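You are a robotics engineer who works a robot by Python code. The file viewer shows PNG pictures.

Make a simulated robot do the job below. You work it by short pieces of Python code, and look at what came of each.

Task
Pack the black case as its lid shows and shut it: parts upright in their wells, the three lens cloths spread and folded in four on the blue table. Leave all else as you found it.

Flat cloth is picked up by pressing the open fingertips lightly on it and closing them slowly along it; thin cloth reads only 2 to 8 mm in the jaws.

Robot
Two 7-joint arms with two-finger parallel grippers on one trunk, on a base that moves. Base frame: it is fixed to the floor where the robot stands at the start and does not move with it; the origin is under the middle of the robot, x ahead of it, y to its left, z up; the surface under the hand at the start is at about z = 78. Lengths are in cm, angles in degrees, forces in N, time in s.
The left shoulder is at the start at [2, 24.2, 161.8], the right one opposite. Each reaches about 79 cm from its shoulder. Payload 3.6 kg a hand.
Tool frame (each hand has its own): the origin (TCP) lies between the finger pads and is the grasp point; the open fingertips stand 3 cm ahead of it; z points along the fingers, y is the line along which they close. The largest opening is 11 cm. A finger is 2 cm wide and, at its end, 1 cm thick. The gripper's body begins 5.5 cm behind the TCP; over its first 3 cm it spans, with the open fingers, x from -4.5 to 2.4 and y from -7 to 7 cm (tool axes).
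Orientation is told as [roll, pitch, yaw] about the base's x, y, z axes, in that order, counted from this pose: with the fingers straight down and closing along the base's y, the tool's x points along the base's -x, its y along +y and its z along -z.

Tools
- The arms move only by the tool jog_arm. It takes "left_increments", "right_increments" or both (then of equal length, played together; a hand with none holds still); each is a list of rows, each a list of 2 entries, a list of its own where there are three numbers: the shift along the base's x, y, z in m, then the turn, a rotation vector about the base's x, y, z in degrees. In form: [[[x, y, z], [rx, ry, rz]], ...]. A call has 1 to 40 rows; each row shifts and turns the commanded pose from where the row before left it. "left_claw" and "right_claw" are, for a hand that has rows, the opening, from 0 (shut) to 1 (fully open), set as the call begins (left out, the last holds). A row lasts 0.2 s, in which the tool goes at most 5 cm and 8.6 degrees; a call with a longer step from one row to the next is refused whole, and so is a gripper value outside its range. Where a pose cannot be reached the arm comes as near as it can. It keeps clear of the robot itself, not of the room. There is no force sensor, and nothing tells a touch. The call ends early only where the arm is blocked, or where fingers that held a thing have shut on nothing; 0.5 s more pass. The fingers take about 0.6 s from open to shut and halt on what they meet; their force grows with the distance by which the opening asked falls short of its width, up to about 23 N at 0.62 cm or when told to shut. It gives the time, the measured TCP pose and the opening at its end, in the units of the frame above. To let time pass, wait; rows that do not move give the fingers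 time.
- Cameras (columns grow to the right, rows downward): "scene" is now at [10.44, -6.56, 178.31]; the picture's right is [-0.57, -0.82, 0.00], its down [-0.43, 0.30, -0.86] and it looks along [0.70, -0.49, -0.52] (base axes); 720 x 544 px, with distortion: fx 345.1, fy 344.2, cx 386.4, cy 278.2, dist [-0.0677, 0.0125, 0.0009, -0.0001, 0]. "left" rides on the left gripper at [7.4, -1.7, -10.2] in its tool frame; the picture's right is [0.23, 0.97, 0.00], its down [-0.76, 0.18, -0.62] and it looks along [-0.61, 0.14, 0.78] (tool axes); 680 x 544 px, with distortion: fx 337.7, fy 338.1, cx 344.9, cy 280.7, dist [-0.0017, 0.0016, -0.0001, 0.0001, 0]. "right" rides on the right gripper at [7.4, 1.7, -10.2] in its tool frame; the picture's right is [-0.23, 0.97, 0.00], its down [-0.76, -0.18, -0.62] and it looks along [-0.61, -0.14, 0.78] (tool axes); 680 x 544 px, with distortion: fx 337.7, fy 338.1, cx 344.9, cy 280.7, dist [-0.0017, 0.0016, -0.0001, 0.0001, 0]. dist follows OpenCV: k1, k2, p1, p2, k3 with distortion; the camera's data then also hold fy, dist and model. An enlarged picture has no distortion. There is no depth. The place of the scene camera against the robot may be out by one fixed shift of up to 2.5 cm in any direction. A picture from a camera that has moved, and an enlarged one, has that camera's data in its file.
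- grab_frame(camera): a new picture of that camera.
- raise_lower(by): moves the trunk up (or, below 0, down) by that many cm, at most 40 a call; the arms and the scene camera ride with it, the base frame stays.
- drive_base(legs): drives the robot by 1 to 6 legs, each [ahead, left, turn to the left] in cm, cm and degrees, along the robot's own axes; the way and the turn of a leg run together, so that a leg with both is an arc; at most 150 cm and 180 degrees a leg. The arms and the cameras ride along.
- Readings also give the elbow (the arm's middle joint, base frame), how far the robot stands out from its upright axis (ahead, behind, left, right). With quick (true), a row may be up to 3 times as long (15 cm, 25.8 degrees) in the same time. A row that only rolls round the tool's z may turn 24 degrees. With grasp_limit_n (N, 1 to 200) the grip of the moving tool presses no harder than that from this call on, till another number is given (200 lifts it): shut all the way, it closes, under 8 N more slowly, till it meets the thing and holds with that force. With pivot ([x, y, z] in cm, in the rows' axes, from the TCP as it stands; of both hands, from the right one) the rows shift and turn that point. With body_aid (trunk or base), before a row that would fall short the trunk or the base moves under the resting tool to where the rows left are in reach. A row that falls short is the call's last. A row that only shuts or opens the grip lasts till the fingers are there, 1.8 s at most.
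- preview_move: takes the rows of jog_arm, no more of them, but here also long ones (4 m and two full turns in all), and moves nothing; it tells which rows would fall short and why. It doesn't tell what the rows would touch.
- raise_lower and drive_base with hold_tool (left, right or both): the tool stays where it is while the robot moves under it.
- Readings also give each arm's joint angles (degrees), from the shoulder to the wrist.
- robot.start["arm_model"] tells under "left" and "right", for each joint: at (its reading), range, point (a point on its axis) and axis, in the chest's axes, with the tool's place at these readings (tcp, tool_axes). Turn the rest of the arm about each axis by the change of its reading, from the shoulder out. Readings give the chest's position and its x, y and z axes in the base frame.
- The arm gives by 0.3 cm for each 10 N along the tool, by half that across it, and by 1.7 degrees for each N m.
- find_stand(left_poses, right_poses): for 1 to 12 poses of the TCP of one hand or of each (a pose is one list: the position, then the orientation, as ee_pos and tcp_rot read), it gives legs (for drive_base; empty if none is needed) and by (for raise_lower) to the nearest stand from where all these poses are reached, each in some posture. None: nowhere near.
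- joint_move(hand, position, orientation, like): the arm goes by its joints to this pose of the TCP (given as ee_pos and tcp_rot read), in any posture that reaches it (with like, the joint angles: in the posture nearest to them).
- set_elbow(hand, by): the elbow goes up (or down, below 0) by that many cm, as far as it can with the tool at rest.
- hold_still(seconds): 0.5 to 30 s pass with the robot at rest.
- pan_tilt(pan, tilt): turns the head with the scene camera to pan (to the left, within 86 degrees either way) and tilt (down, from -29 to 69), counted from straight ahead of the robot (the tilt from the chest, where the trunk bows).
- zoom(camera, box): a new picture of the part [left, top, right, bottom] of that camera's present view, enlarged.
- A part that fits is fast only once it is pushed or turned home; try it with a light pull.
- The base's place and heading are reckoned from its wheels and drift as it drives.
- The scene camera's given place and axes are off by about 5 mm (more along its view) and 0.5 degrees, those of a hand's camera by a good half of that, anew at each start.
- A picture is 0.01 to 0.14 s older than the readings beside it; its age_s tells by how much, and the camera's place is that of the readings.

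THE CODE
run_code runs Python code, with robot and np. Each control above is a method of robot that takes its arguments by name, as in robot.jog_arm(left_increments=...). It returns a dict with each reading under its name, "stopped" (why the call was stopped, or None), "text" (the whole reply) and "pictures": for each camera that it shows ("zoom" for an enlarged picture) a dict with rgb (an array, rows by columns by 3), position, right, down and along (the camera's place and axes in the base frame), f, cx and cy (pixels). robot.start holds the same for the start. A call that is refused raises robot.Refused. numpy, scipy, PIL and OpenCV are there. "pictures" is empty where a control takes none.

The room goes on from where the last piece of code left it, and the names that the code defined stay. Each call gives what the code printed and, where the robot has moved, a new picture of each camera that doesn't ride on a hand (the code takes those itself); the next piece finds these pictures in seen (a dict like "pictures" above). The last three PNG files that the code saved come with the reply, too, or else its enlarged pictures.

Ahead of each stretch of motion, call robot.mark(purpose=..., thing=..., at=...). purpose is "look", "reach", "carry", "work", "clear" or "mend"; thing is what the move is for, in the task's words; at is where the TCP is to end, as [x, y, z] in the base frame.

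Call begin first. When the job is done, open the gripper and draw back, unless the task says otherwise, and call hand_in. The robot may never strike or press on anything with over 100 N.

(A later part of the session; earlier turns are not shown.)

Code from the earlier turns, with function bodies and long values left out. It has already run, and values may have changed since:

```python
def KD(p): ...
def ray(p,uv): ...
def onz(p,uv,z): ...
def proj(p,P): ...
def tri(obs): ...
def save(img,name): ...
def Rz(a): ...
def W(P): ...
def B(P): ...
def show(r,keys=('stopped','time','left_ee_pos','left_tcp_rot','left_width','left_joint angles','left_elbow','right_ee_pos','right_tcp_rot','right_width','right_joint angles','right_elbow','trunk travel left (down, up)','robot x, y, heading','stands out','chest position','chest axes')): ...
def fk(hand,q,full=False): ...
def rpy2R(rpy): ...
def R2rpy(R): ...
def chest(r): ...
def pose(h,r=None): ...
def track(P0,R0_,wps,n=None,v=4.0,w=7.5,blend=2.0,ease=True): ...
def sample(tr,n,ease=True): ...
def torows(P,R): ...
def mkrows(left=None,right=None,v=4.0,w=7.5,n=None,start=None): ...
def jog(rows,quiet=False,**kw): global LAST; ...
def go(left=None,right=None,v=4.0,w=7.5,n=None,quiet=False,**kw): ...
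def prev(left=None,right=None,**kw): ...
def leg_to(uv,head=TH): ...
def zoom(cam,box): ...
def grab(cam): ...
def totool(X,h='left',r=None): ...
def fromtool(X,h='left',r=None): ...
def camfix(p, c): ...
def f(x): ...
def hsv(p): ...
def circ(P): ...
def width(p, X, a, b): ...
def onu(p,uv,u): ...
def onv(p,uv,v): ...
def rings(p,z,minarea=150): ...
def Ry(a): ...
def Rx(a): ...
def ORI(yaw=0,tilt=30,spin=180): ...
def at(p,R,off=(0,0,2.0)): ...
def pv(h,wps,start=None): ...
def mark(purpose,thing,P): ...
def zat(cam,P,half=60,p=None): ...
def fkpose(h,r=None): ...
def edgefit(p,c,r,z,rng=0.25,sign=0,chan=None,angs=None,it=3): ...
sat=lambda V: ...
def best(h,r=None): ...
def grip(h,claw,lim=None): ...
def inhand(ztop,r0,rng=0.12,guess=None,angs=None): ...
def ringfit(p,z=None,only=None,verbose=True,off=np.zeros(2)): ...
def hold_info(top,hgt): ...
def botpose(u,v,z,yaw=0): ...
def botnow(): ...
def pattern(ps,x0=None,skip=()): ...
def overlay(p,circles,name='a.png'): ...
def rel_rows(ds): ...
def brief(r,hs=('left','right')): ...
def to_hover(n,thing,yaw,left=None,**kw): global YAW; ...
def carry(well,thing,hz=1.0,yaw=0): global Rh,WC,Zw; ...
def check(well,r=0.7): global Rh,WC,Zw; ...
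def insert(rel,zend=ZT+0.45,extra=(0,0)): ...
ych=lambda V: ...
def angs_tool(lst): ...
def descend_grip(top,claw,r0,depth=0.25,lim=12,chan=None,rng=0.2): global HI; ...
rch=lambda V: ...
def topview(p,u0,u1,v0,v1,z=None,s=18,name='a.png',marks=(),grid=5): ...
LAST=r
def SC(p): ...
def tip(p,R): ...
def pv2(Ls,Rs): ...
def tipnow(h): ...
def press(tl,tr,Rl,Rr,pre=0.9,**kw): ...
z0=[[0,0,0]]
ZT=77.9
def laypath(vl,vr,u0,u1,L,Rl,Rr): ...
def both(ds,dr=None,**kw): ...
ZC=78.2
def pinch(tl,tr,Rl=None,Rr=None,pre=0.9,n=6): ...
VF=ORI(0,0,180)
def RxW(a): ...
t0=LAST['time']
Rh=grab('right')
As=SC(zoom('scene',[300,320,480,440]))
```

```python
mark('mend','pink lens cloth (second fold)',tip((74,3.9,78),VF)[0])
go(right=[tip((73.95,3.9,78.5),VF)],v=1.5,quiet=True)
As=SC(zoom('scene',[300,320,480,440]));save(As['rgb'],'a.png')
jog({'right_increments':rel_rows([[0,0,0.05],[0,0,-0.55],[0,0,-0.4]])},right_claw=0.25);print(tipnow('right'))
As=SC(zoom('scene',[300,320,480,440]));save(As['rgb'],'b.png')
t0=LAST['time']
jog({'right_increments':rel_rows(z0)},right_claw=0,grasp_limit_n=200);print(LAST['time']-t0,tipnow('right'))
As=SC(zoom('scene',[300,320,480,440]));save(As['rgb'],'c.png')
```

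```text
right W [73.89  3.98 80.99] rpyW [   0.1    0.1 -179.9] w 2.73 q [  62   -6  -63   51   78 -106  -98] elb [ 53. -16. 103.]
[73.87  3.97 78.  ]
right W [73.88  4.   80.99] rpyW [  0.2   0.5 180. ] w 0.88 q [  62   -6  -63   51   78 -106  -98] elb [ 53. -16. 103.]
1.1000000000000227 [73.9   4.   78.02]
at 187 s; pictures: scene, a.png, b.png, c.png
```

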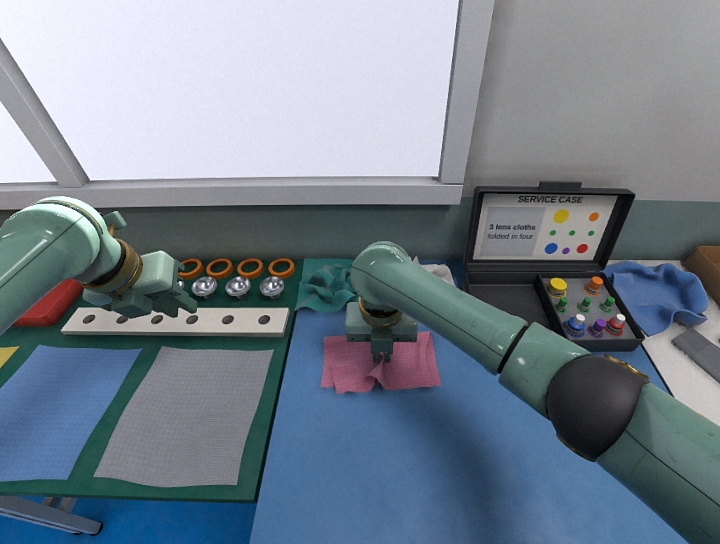

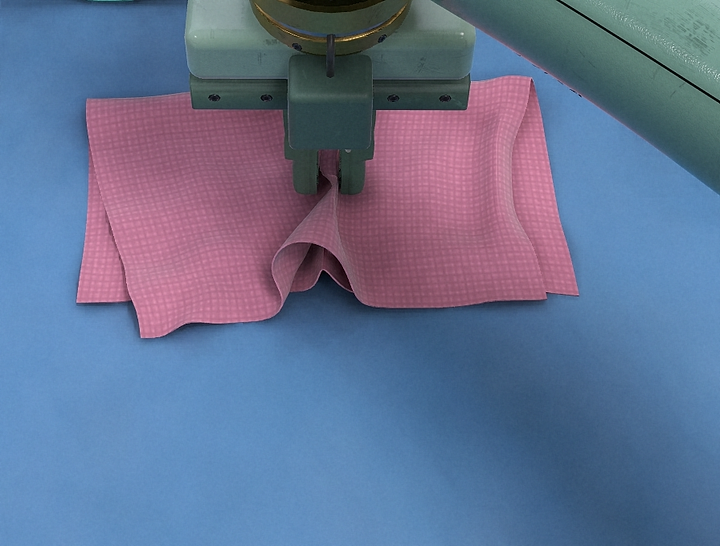

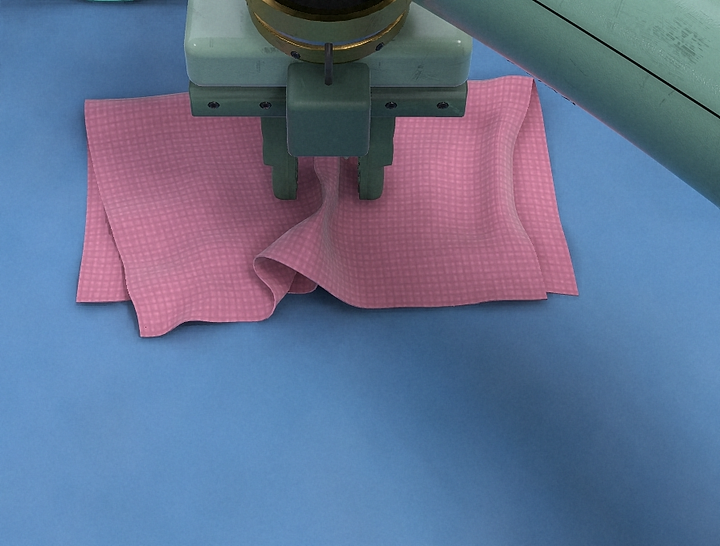

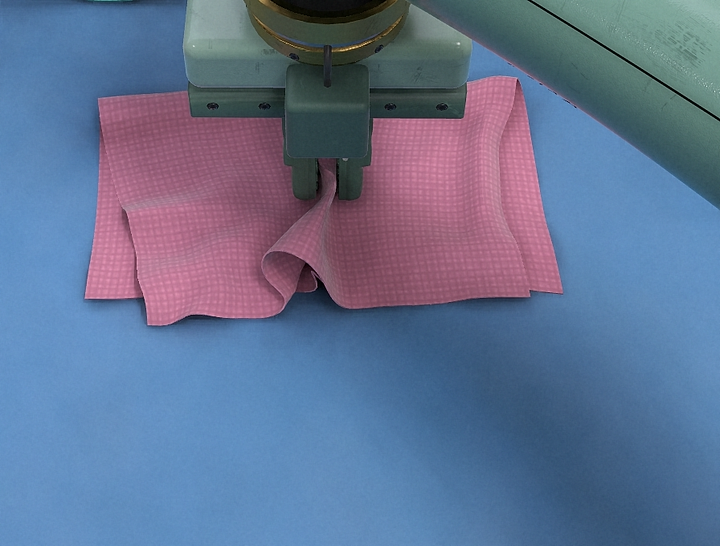

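```python
Zr=zoom('right',[270,110,420,330]);Zr2=zoom('right',[20,0,680,400])
A0=SC(zoom('scene',[355,340,411,395]))
```

```text
at 187 s; pictures: 391_zoom.png, 392_zoom.png, 393_zoom.png
```

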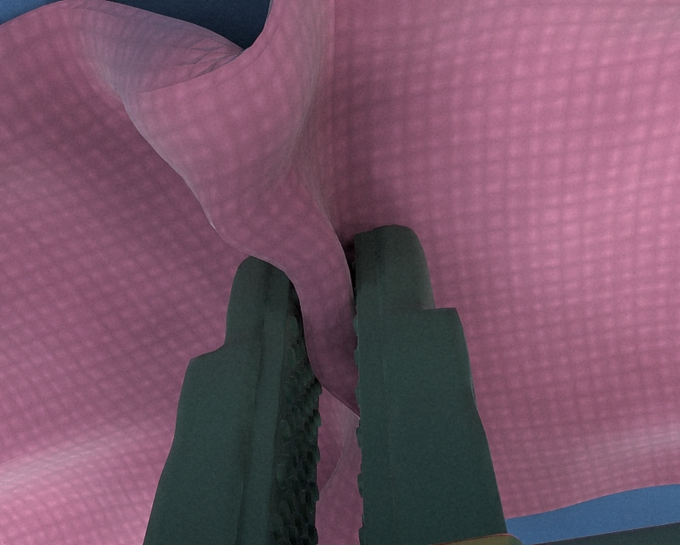

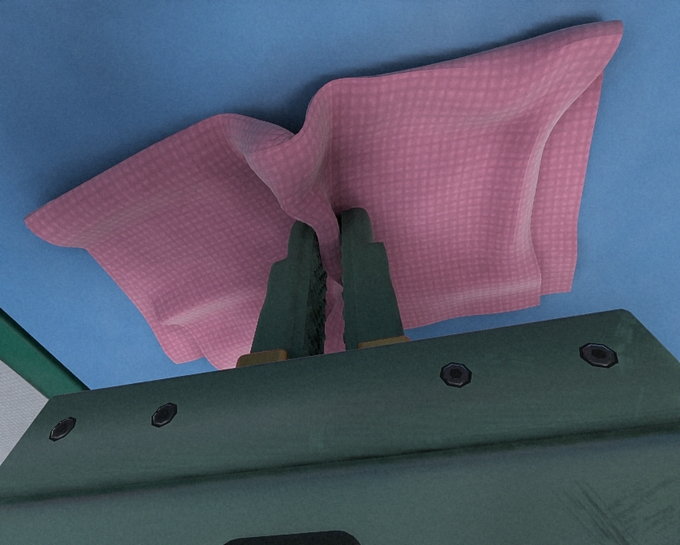

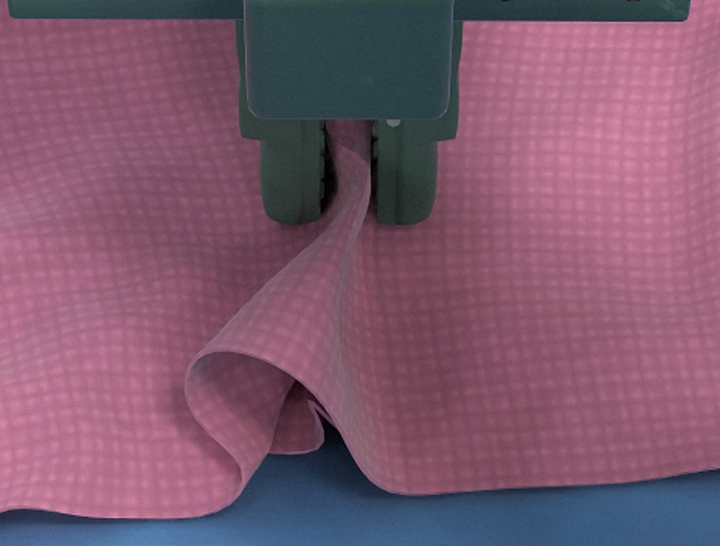

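```python
mark('mend','pink lens cloth',tip((69,-5,90),VF)[0])
jog({'right_increments':rel_rows([[0,0,0.25],[0,0,0]])},right_claw=0.55,quiet=True)
GL=ORI(-10,15,-180);GR=ORI(10,15,180)
go(left=[tip((69,24.7,90.5),GL)],right=[tip((73.9,4,82),VF),tip((69,6,90.5),GR)],v=3)
As=SC(zoom('scene',[270,300,500,470]))
topview(As,58,88,-14,20,z=ZC,s=20,name='a.png');
leg=leg_to((20.6,-9.0));print(leg)
r=robot.drive_base(legs=[leg]);LAST=r
r=robot.raise_lower(by=-8);LAST=r;brief(r)
x,y,h=r['robot x, y, heading'];print(W([x,y,0]),h,W(r['chest position']),r['chest axes'],r['head pan, tilt'],r['stands out'])
```

```text
left W [68.19 24.78 93.33] rpyW [ -0.2  15.  169.8] w 2.21 q [  51   45  -47  117   94 -121  -96] elb [ 46.  47. 104.]
right W [68.29  5.74 93.18] rpyW [  -0.3   15.2 -170.3] w 6.08 q [  64    4  -66   94   88 -128  -72] elb [ 54. -22. 104.]
[0.03948032864706161, -11.578315071227593, 0.5]
left W [67.88 13.94 85.48] rpyW [ -0.2  15.2 170.5] w 2.21 q [  66   54  -64  123   93 -108  -92] elb [ 48.  39. 101.]
right W [68.09 -5.12 85.36] rpyW [  -0.4   15.4 -169.7] w 6.08 q [  85    9  -86  100   94 -110  -65] elb [ 60. -35. 103.]
[20.61 -8.85  0.  ] -22.8 [ 28.37  -8.68 112.16] [[0.901, -0.3787, -0.2118], [0.3875, 0.9219, -0.0001], [0.1953, -0.082, 0.9773]] [-0.1, 45.1] [54.0, 33.0, 55.0, 32.0]
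at 193 s; pictures: scene, a.png
```

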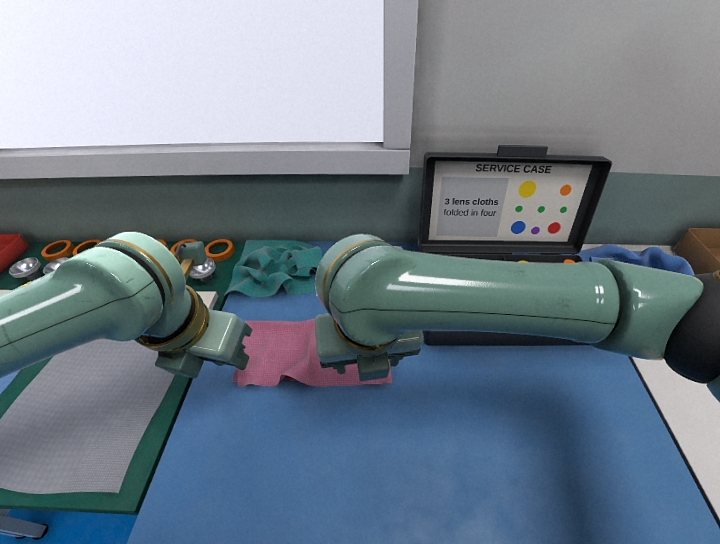

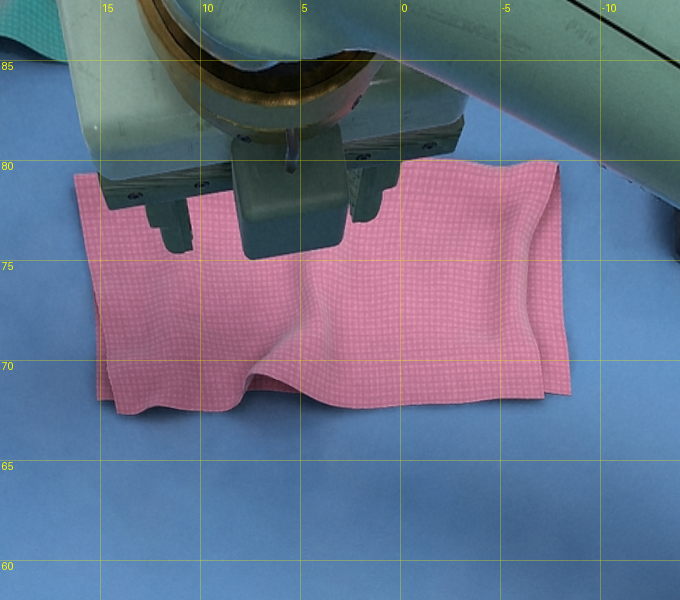

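```python
Lh=grab('left');Rh=grab('right')
topview(Lh,60,84,-12,20,z=ZC,s=20,name='a.png');topview(Rh,60,84,-12,20,z=ZC,s=20,name='b.png')
As=SC(zoom('scene',[215,300,435,420]));topview(As,60,84,-12,20,z=ZC,s=20,name='c.png');
```

```text
at 193 s; pictures: a.png, b.png, c.png
```

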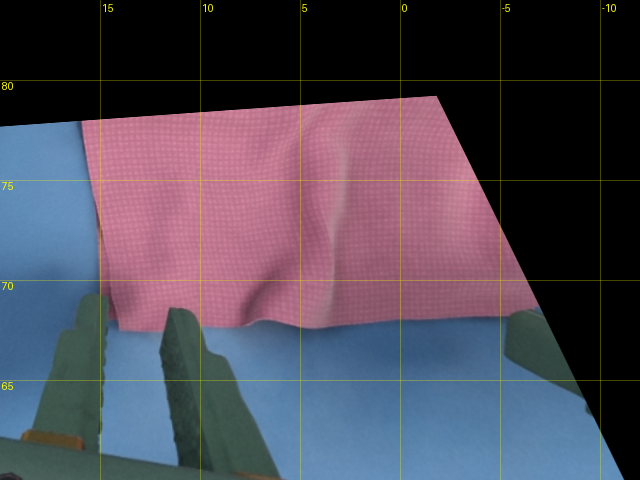

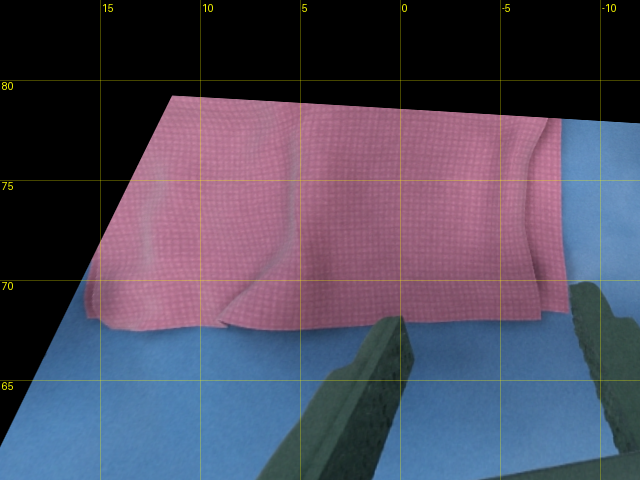

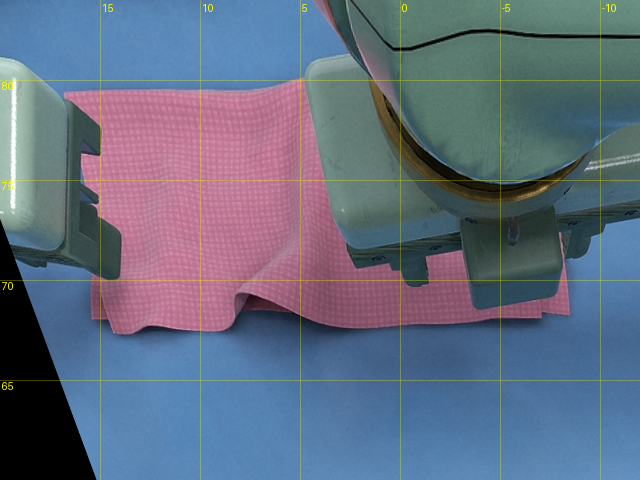

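```python
Ls=[tip((68.9,12.4,78),GL),tip((76,11,92),GL),tip((80,8.8,103.5),GL),tip((57,8.8,79),GL),tip((55,10,78.2),GL)]
Rs=[tip((69.4,-5.4,78),GR),tip((76,-6.5,92),GR),tip((80,-8.8,103.5),GR),tip((57,-8.8,79),GR),tip((55,-10,78.2),GR)]
t=pv2(Ls,Rs)
if t.startswith('every'):
    mark('mend','pink lens cloth (spread)',Rs[0][0])
    pinch_kw=dict(left_claw=0.24,right_claw=0.24)
    press((68.9,12.45,78.0),(69.35,-5.35,78.02),GL,GR,**pinch_kw)
    Zl=zoom('left',[250,130,450,290]);Zr=zoom('right',[250,130,450,290])
```

```text
left hand would fall short: row 5 (row 5: joint 4 at its end (1 is at the shoulder); short by 1.3 cm and 0.0 degrees; the last pose is in reach with the trunk moved by 5.0 cm; with body_aid the robot looks for a place from which the rows are in reach)
at 193 s; pictures: scene
```

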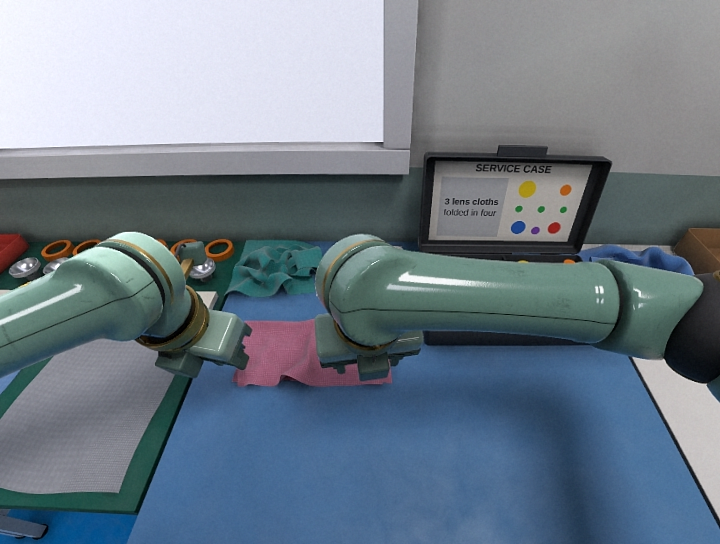

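```python
GL2=ORI(-10,5,-180);GR2=ORI(10,5,180)
Ls=[tip((68.9,12.4,78),GL),tip((76,12.3,92),GL),tip((80.5,12.3,103.5),GL),tip((58,12.3,79),GL2),tip((57.5,13.6,78.2),GL2),tip((68,14,83),GL2),tip((79,3.5,78),VF),tip((79,3.5,91),VF),tip((79,-9.5,78.5),VF)]
Rs=[tip((69.4,-5.4,78),GR),tip((76,-5.3,92),GR),tip((80.5,-5.3,103.5),GR),tip((58,-5.3,79),GR2),tip((57.5,-6.6,78.2),GR2),tip((57.5,-5,83),GR2),tip((57.3,3.5,78),VF),tip((57.3,3.5,91),VF),tip((57.3,-9.5,78.5),VF)]
t=pv2(Ls,Rs)
if t.startswith('every'):
    mark('mend','pink lens cloth (spread)',Rs[0][0])
    press((68.9,12.45,78.0),(69.35,-5.35,78.02),GL,GR,left_claw=0.24,right_claw=0.24)
    Zl=zoom('left',[250,130,450,290]);Zr=zoom('right',[250,130,450,290])
```

```text
every row is in reach
left W [68.23 12.55 81.04] rpyW [ -0.3  14.9 169.9] w 2.63 q [  62   50  -65  119   85 -104  -95] elb [48. 38. 98.]
right W [68.66 -5.49 81.14] rpyW [   0.1   15.1 -170.1] w 2.68 q [  80    9  -88   96   87 -106  -70] elb [ 59. -35. 100.]
left tip [69.   12.43 78.18]
right tip [69.39 -5.32 78.26]
at 194 s; pictures: scene, 407_zoom.png, 408_zoom.png
```

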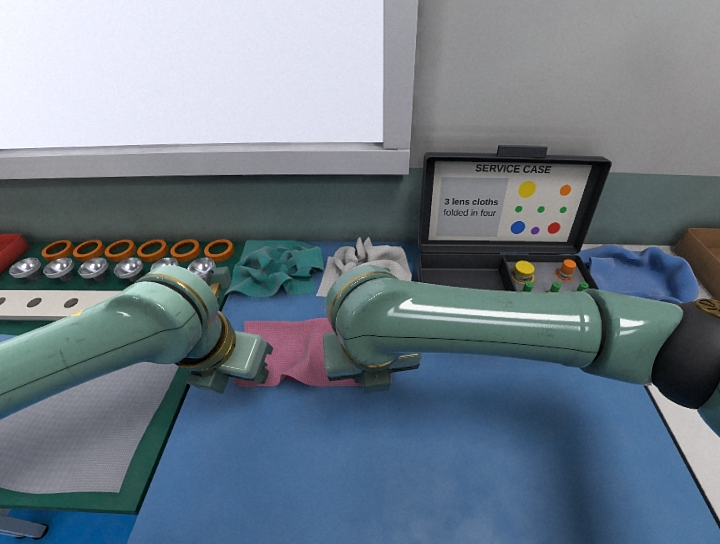

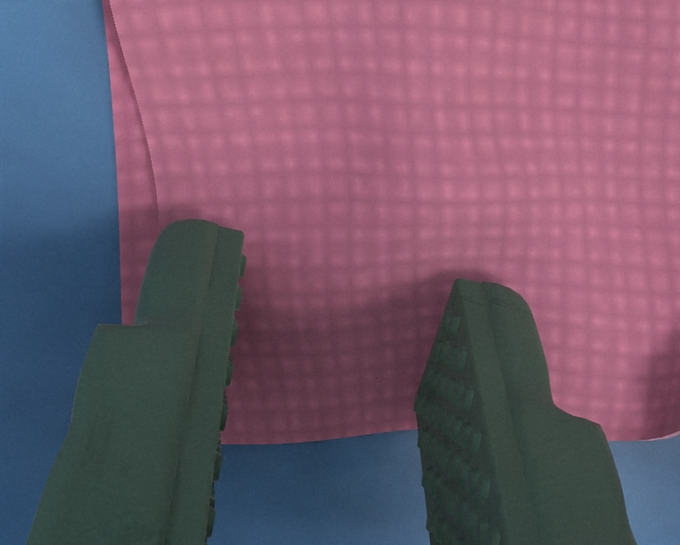

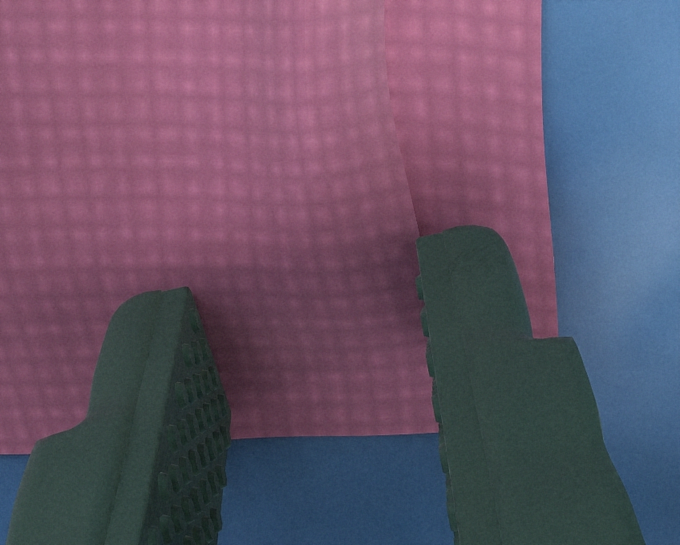

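```python
jog({'right_increments':rel_rows([[0,0.05,0.7],[0,0.5,0],[0,0.05,-0.7]])},quiet=True);print(tipnow('right'))
both(z0*5,left_claw=0,right_claw=0,grasp_limit_n=7.5)
Ls=[tip((70.5,12.3,82),GL),tip((76,12.1,89),GL),tip((79,12.0,96),GL),tip((80.5,12.0,103.5),GL)]
Rs=[tip((70.8,-4.8,82),GR),tip((76,-4.8,89),GR),tip((79,-4.9,96),GR),tip((80.5,-4.9,103.5),GR)]
if LAST['left_width']>0.1 and LAST['right_width']>0.1:
    go(left=Ls,right=Rs,v=3,grasp_limit_n=15)
As=SC(zoom('scene',[180,120,480,360]));save(As['rgb'],'c.png')
Lh=grab('left');Rh=grab('right');save(Lh['rgb'],'a.png');save(Rh['rgb'],'b.png')
```

```text
[69.38 -4.68 78.26]
left W [68.2  12.52 81.05] rpyW [  0.   14.8 170.1] w 0.21 q [  62   50  -65  119   85 -104  -95] elb [48. 38. 98.]
right W [68.68 -4.83 81.15] rpyW [   0.    14.7 -169.9] w 0.18 q [  80    8  -87   95   87 -106  -70] elb [ 59. -34. 100.]
left W [ 79.74  12.18 106.16] rpyW [  0.1  15.2 170. ] w 0.21 q [ 102   37  -66   91  126 -129  -94] elb [ 57.  32. 113.]
right W [ 79.8   -5.09 106.07] rpyW [   0.1   15.  -170.3] w 0.18 q [ 108    0  -74   66  119 -123  -83] elb [ 61. -30. 116.]
at 202 s; pictures: scene, c.png, a.png, b.png
```

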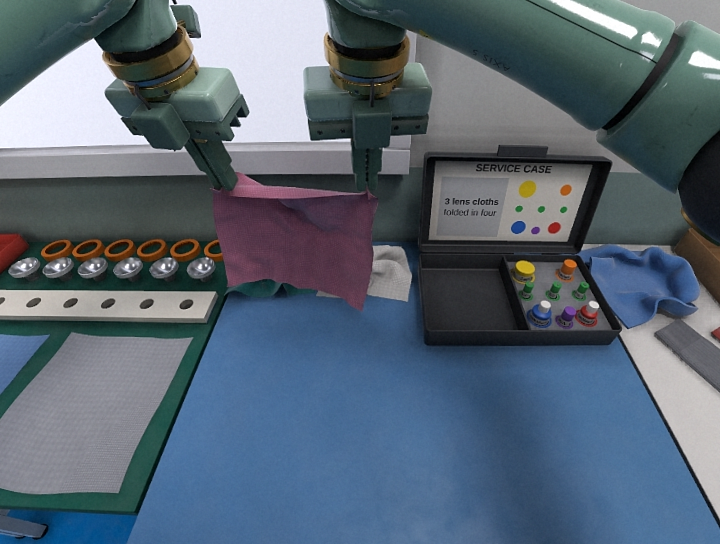

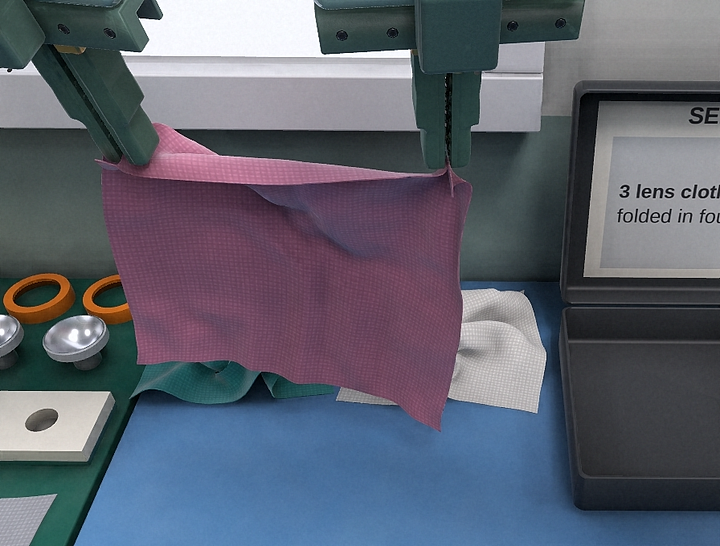

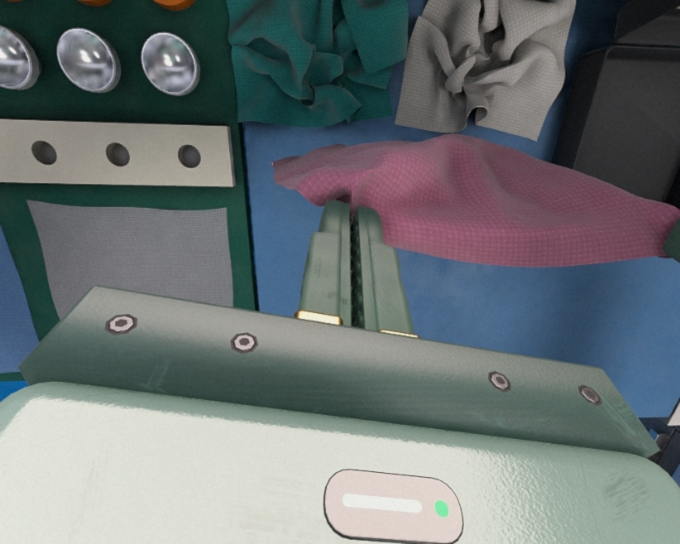

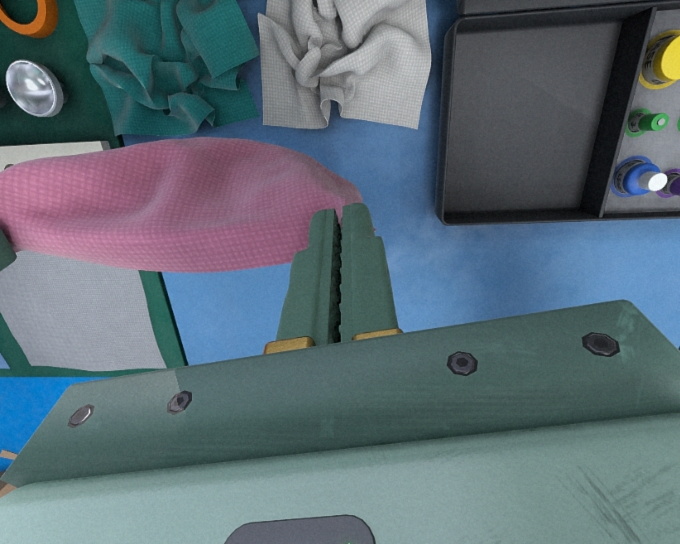

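```python
def lay2(vl,vr,u0,u1,L,yl,yr,t0,t1):
    s=u0-u1
    pts=[(u0-0.04*s,L+0.6,0),(u0-0.22*s,L*0.85,.2),(u0-0.47*s,L*0.6,.45),(u0-0.82*s,L*0.22,.8),(u1+0.3,2.0,1),(u1,0.8,1),(u1,0.0,1)]
    return [tip((u,vl,ZT+h),ORI(yl,t0+(t1-t0)*f,-180)) for u,h,f in pts],[tip((u,vr,ZT+h),ORI(yr,t0+(t1-t0)*f,180)) for u,h,f in pts]
Ls,Rs=lay2(12.2,-5.1,80.5,54.5,22.5,-10,10,15,0)
t=pv2(Ls+[tip((66,14,83),VF),tip((76,3.5,78),VF),tip((76,3.5,91),VF),tip((76,-9.5,78.5),VF)],Rs+[tip((54,-5,83),VF),tip((54.3,3.5,78),VF),tip((54.3,3.5,91),VF),tip((54.3,-9.5,78.5),VF)])
if t.startswith('every'):
    mark('work','pink lens cloth (spread)',Rs[-1][0])
    go(left=Ls,right=Rs,v=2.6);print(tipnow('left'),tipnow('right'))
    As=SC(zoom('scene',[150,300,460,540]));save(As['rgb'],'c.png')
    Lh=grab('left');Rh=grab('right');save(Lh['rgb'],'a.png');save(Rh['rgb'],'b.png')
```

```text
every row is in reach
left W [54.46 12.15 81.06] rpyW [ -0.2   0.2 169.9] w 0.21 q [  65   56  -78  138   99 -112  -74] elb [ 46.  40. 101.]
right W [54.39 -5.06 81.03] rpyW [  -0.1    0.  -169.8] w 0.18 q [  82    7  -95  112  104 -111  -48] elb [ 60. -34. 101.]
[54.45 12.18 78.07] [54.38 -5.03 78.05]
at 206 s; pictures: scene, c.png, a.png, b.png
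```

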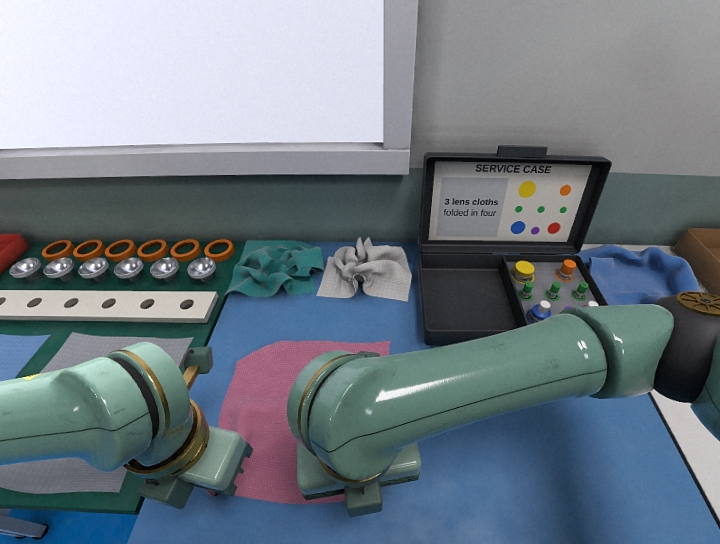

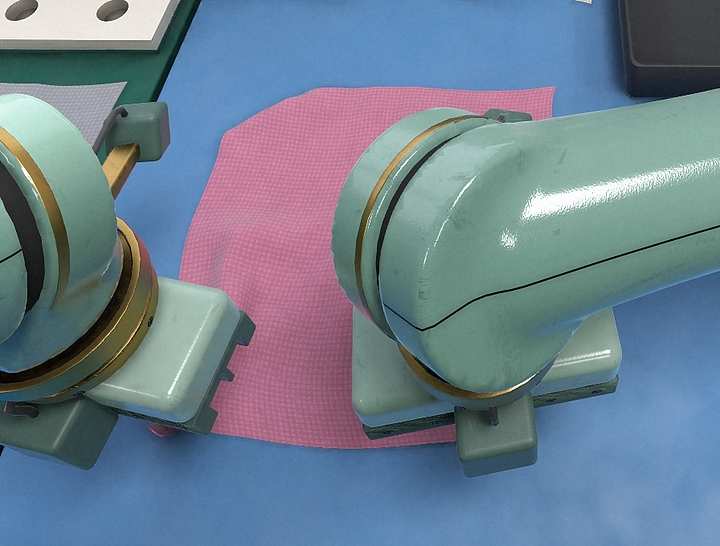

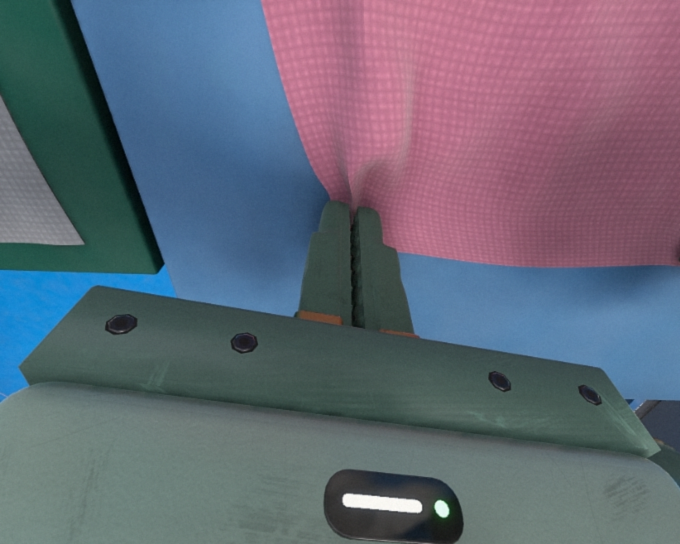

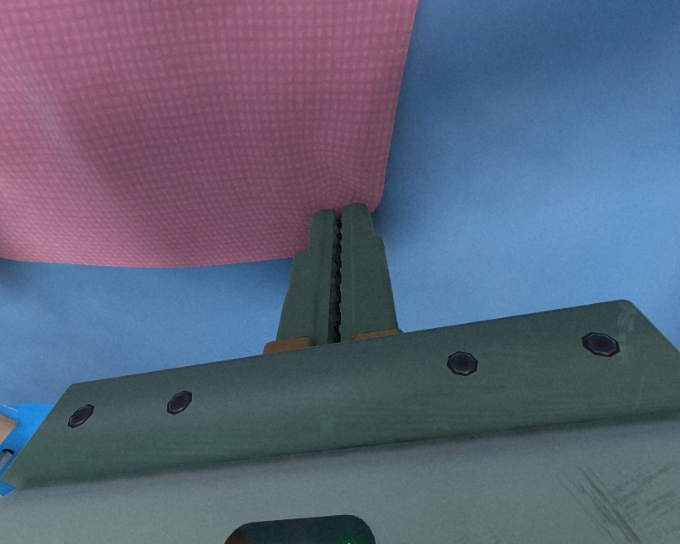

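```python
topview(As,48,82,-14,20,z=ZC,s=20,name='a.png');topview(Rh,48,82,-14,20,z=ZC,s=20,name='b.png');topview(Lh,48,82,-14,20,z=ZC,s=20,name='c.png');
```

```text
at 206 s; pictures: a.png, b.png, c.png
```

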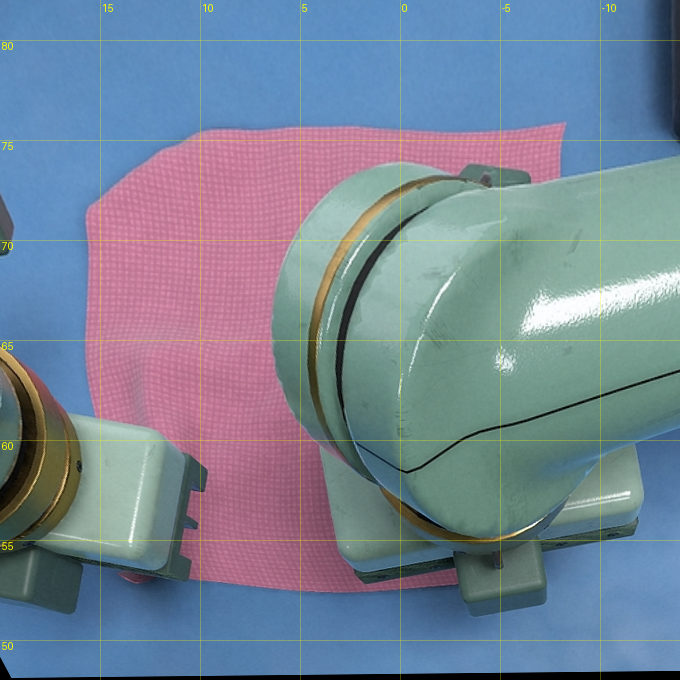

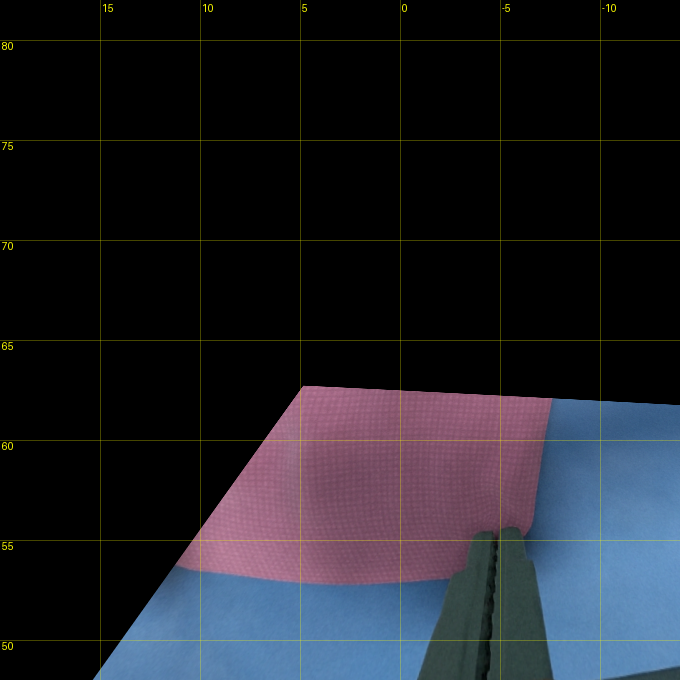

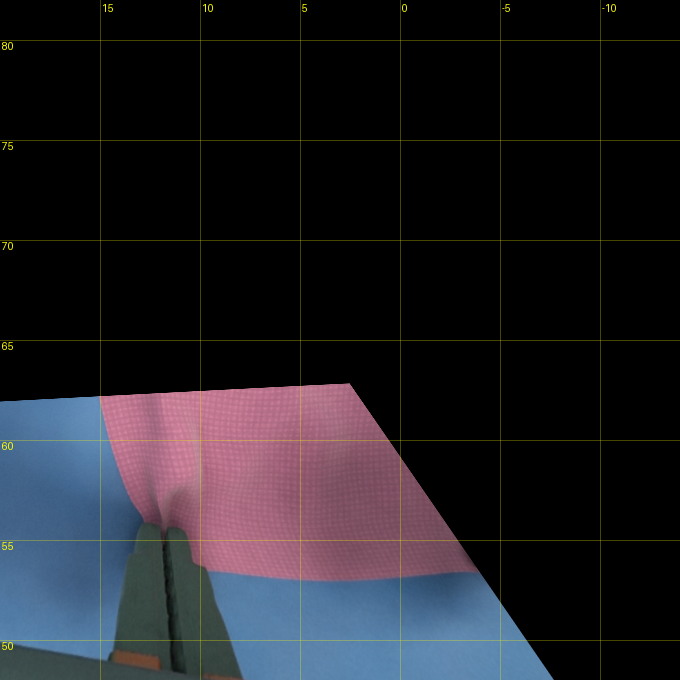

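```python
both([[0,0,-0.18]],quiet=True)
both([[0,0.6,0],[-0.1,0.7,0],[-0.1,0.3,0.4],[0,0,1.6],[0,0,1.8]],[[0,-0.6,0],[-0.1,-0.7,0],[-0.1,-0.3,0.4],[0,0,1.6],[0,0,1.8]],left_claw=0.25,right_claw=0.25)
As=SC(zoom('scene',[150,300,460,540]))
Lh=grab('left');Rh=grab('right')
topview(As,48,82,-14,20,z=ZC,s=20,name='a.png');save(Lh['rgb'],'b.png');save(Rh['rgb'],'c.png')
```

```text
left W [54.32 13.8  84.5 ] rpyW [  0.   -0.3 170. ] w 2.7 q [  70   61  -76  141  108 -114  -74] elb [ 46.  41. 103.]
right W [54.18 -6.74 84.48] rpyW [  -0.1   -0.1 -169.8] w 2.78 q [  87    9  -94  117  110 -111  -46] elb [ 61. -35. 104.]
at 208 s; pictures: scene, a.png, b.png, c.png
```

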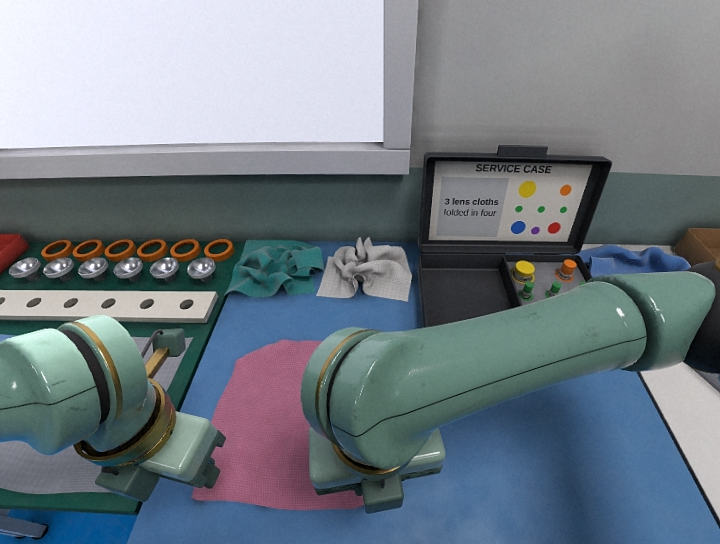

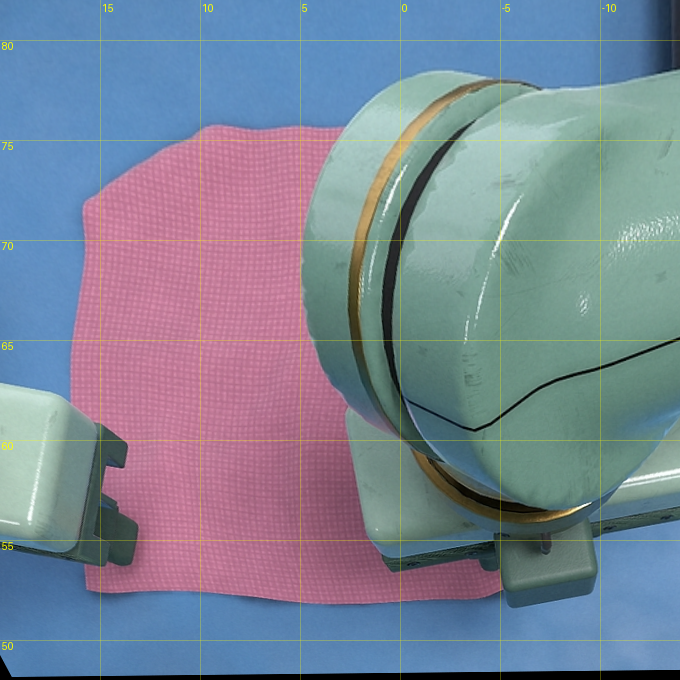

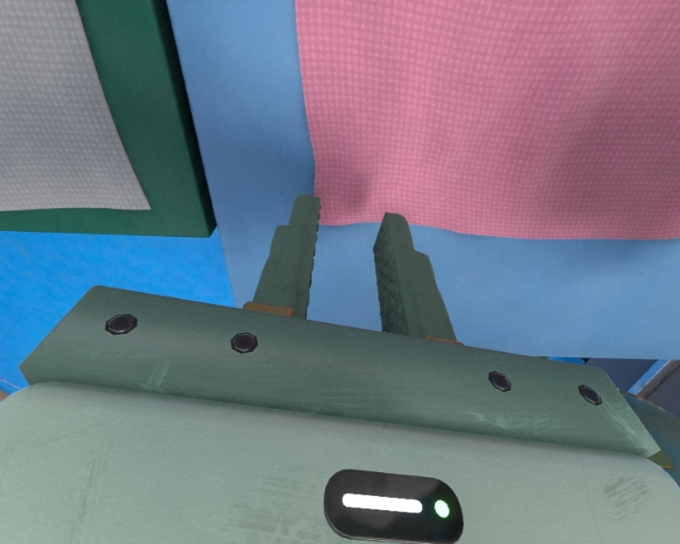

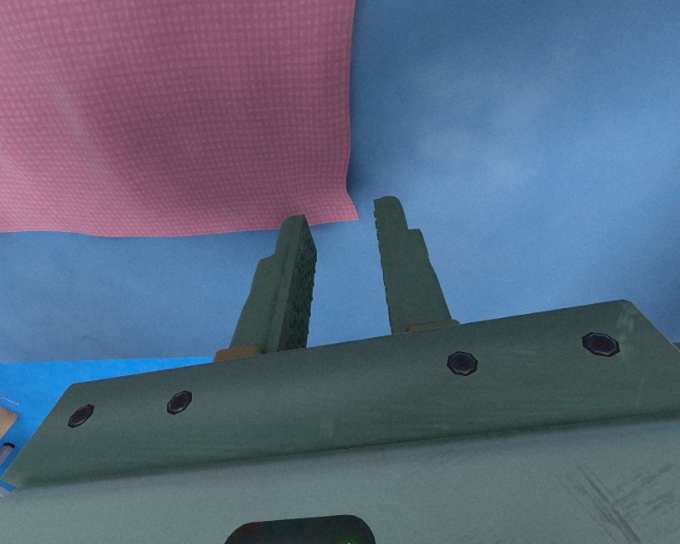

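```python
print(W(onz(Rh,[(358,219),(350,100),(355,0)],ZC)),W(onz(Lh,[(320,225),(310,100),(297,0)],ZC)))
VFL=ORI(0,0,-180)
Ls=[tip((64,13.5,83),VFL),tip((72.5,7,82.5),VFL),tip((74.2,3.4,81.5),VFL)]
Rs=[tip((53.9,-6,82),VF),tip((53.7,-2.5,82),VF),tip((53.6,3.5,81.5),VF)]
t=pv2(Ls+[tip((74.2,3.4,78),VFL),tip((74.2,3.4,91),VFL),tip((74.2,-9,91),VFL),tip((74.2,4,78.5),VFL)],Rs+[tip((53.6,3.5,78),VF),tip((53.6,3.5,91),VF),tip((53.6,-9,91),VF),tip((53.6,4,78.5),VF)])
if t.startswith('every'):
    mark('reach','pink lens cloth (first fold)',tip((53.6,3.5,78),VF)[0])
    go(left=Ls,right=Rs,left_claw=0.27,right_claw=0.27)
    Lh=grab('left');Rh=grab('right')
    topview(Lh,60,82,-14,20,z=ZC,s=20,name='a.png');topview(Rh,46,68,-14,20,z=ZC,s=20,name='b.png')
```

```text
[[52.84 -7.32 78.2 ]
 [58.7  -7.13 78.2 ]
 [62.06 -7.46 78.2 ]] [[52.53 15.05 78.2 ]
 [58.74 15.54 78.2 ]
 [62.1  15.99 78.2 ]]
every row is in reach
left W [74.21  3.44 84.5 ] rpyW [  0.1   0.  179.9] w 3.02 q [  80   26  -74   91  110 -118  -80] elb [ 58.  27. 102.]
right W [53.62  3.56 84.51] rpyW [  0.    0.  179.9] w 3.07 q [  88  -10  -94   98  111 -110  -37] elb [ 60. -25. 104.]
at 210 s; pictures: scene, a.png, b.png
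```

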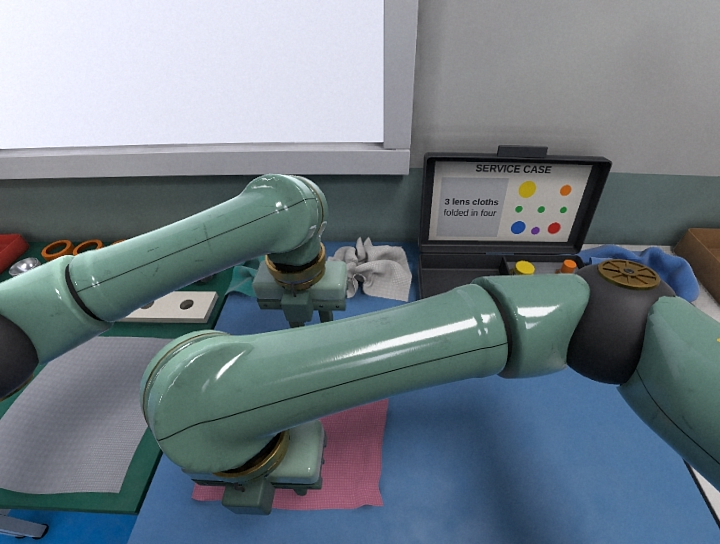

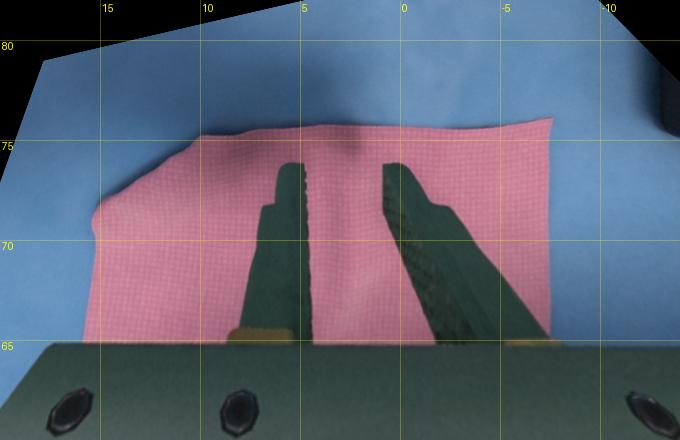

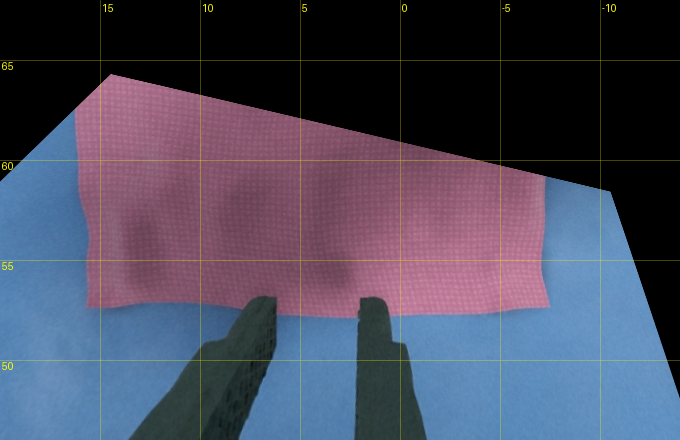

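```python
mark('work','pink lens cloth (first fold)',tip((53.6,4,78.4),VF)[0])
pinch((74.3,3.5,77.72),(53.6,3.72,77.77),VFL,VF)
if 0.1<LAST['left_width']<1.2 and 0.1<LAST['right_width']<1.2:
    pts=[(3.6,6),(2.8,11.5),(-1,13),(-9,13)]
    go(left=[tip((74.35,v-0.1,ZT+h),VFL) for v,h in pts],right=[tip((53.55,v+0.1,ZT+h),VF) for v,h in pts],v=2.4,grasp_limit_n=15)
Lh=grab('left');Rh=grab('right');save(Lh['rgb'],'a.png');save(Rh['rgb'],'b.png')
```

```text
left tip [74.25  3.41 77.89]
right tip [53.64  3.74 78.  ]
left W [74.25  3.43 80.87] rpyW [  -0.1    0.4 -179.9] w 0.21 q [  76   26  -73   88  103 -114  -84] elb [57. 27. 99.]
right W [53.67  3.73 80.97] rpyW [  -0.1   -0.1 -179.8] w 0.21 q [  83   -9  -96   95  105 -108  -40] elb [ 59. -25. 102.]
left W [74.36 -9.16 93.69] rpyW [ -0.1  -0.1 179.8] w 0.21 q [  95    7  -78   77  124 -123  -69] elb [ 61.  16. 109.]
right W [53.58 -9.   93.68] rpyW [ -0.1   0.1 179.9] w 0.21 q [ 101   13  -87  124  128 -114  -31] elb [ 61. -37. 111.]
at 219 s; pictures: scene, a.png, b.png
```

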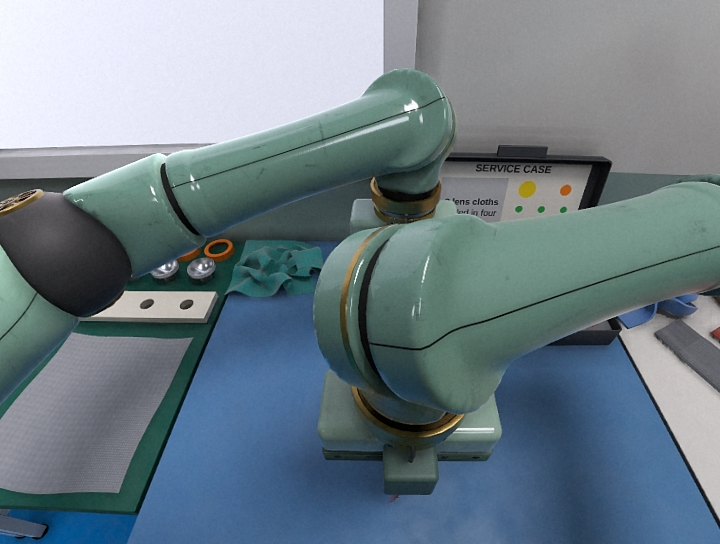

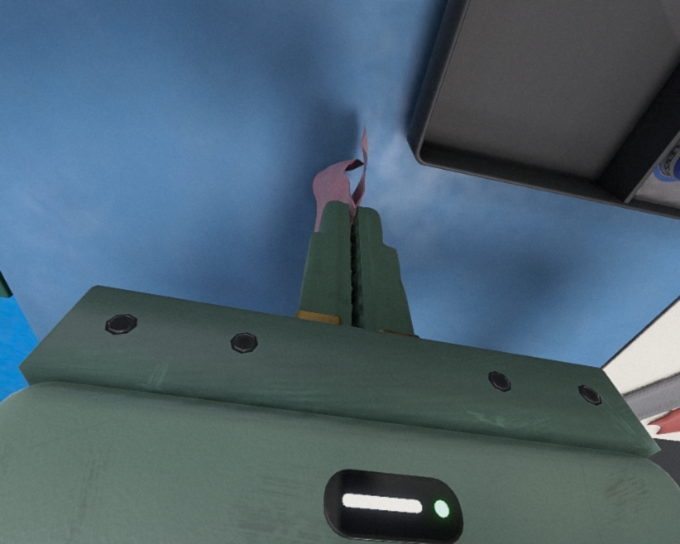

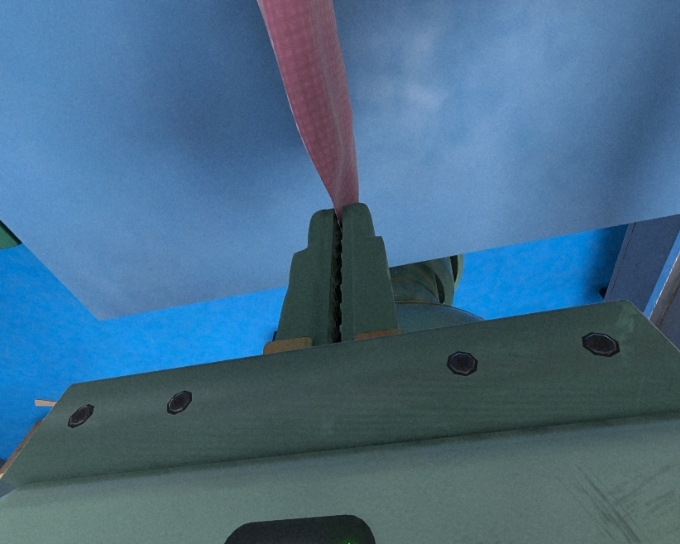

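```python
pts=[(-7.8,11.4),(-4,8.2),(0,4.3),(3.3,1.2),(4.3,0.55)]
go(left=[tip((74.35,v-0.1,ZT+h),VFL) for v,h in pts],right=[tip((53.55,v+0.1,ZT+h),VF) for v,h in pts],v=2.0)
mark('clear','pink lens cloth',tip((53.6,6.7,83),VF)[0])
both([[0,0.3,0.1],[0,1.0,0.4],[0,0.9,1.2],[0,0.2,2.0],[0,0,1.0]],left_claw=0.2,right_claw=0.2)
Lh=grab('left');Rh=grab('right')
topview(Lh,60,82,-14,20,z=ZC,s=20,name='a.png');topview(Rh,46,68,-14,20,z=ZC,s=20,name='b.png');
```

```text
left W [74.43  4.32 81.47] rpyW [   0.    -0.2 -179.9] w 0.21 q [  78   27  -75   89  106 -113  -84] elb [ 57.  27. 100.]
right W [53.5   4.48 81.43] rpyW [  0.2   0.1 179.9] w 0.21 q [  83  -11  -95   94  106 -110  -38] elb [ 59. -24. 101.]
left W [74.41  6.74 86.16] rpyW [   0.    -0.3 -179.9] w 2.21 q [  82   32  -73   93  114 -119  -82] elb [ 57.  30. 103.]
right W [53.48  6.91 86.12] rpyW [  0.1   0.1 179.9] w 2.21 q [  89  -16  -92   90  114 -113  -37] elb [ 59. -22. 105.]
at 223 s; pictures: scene, a.png, b.png
```

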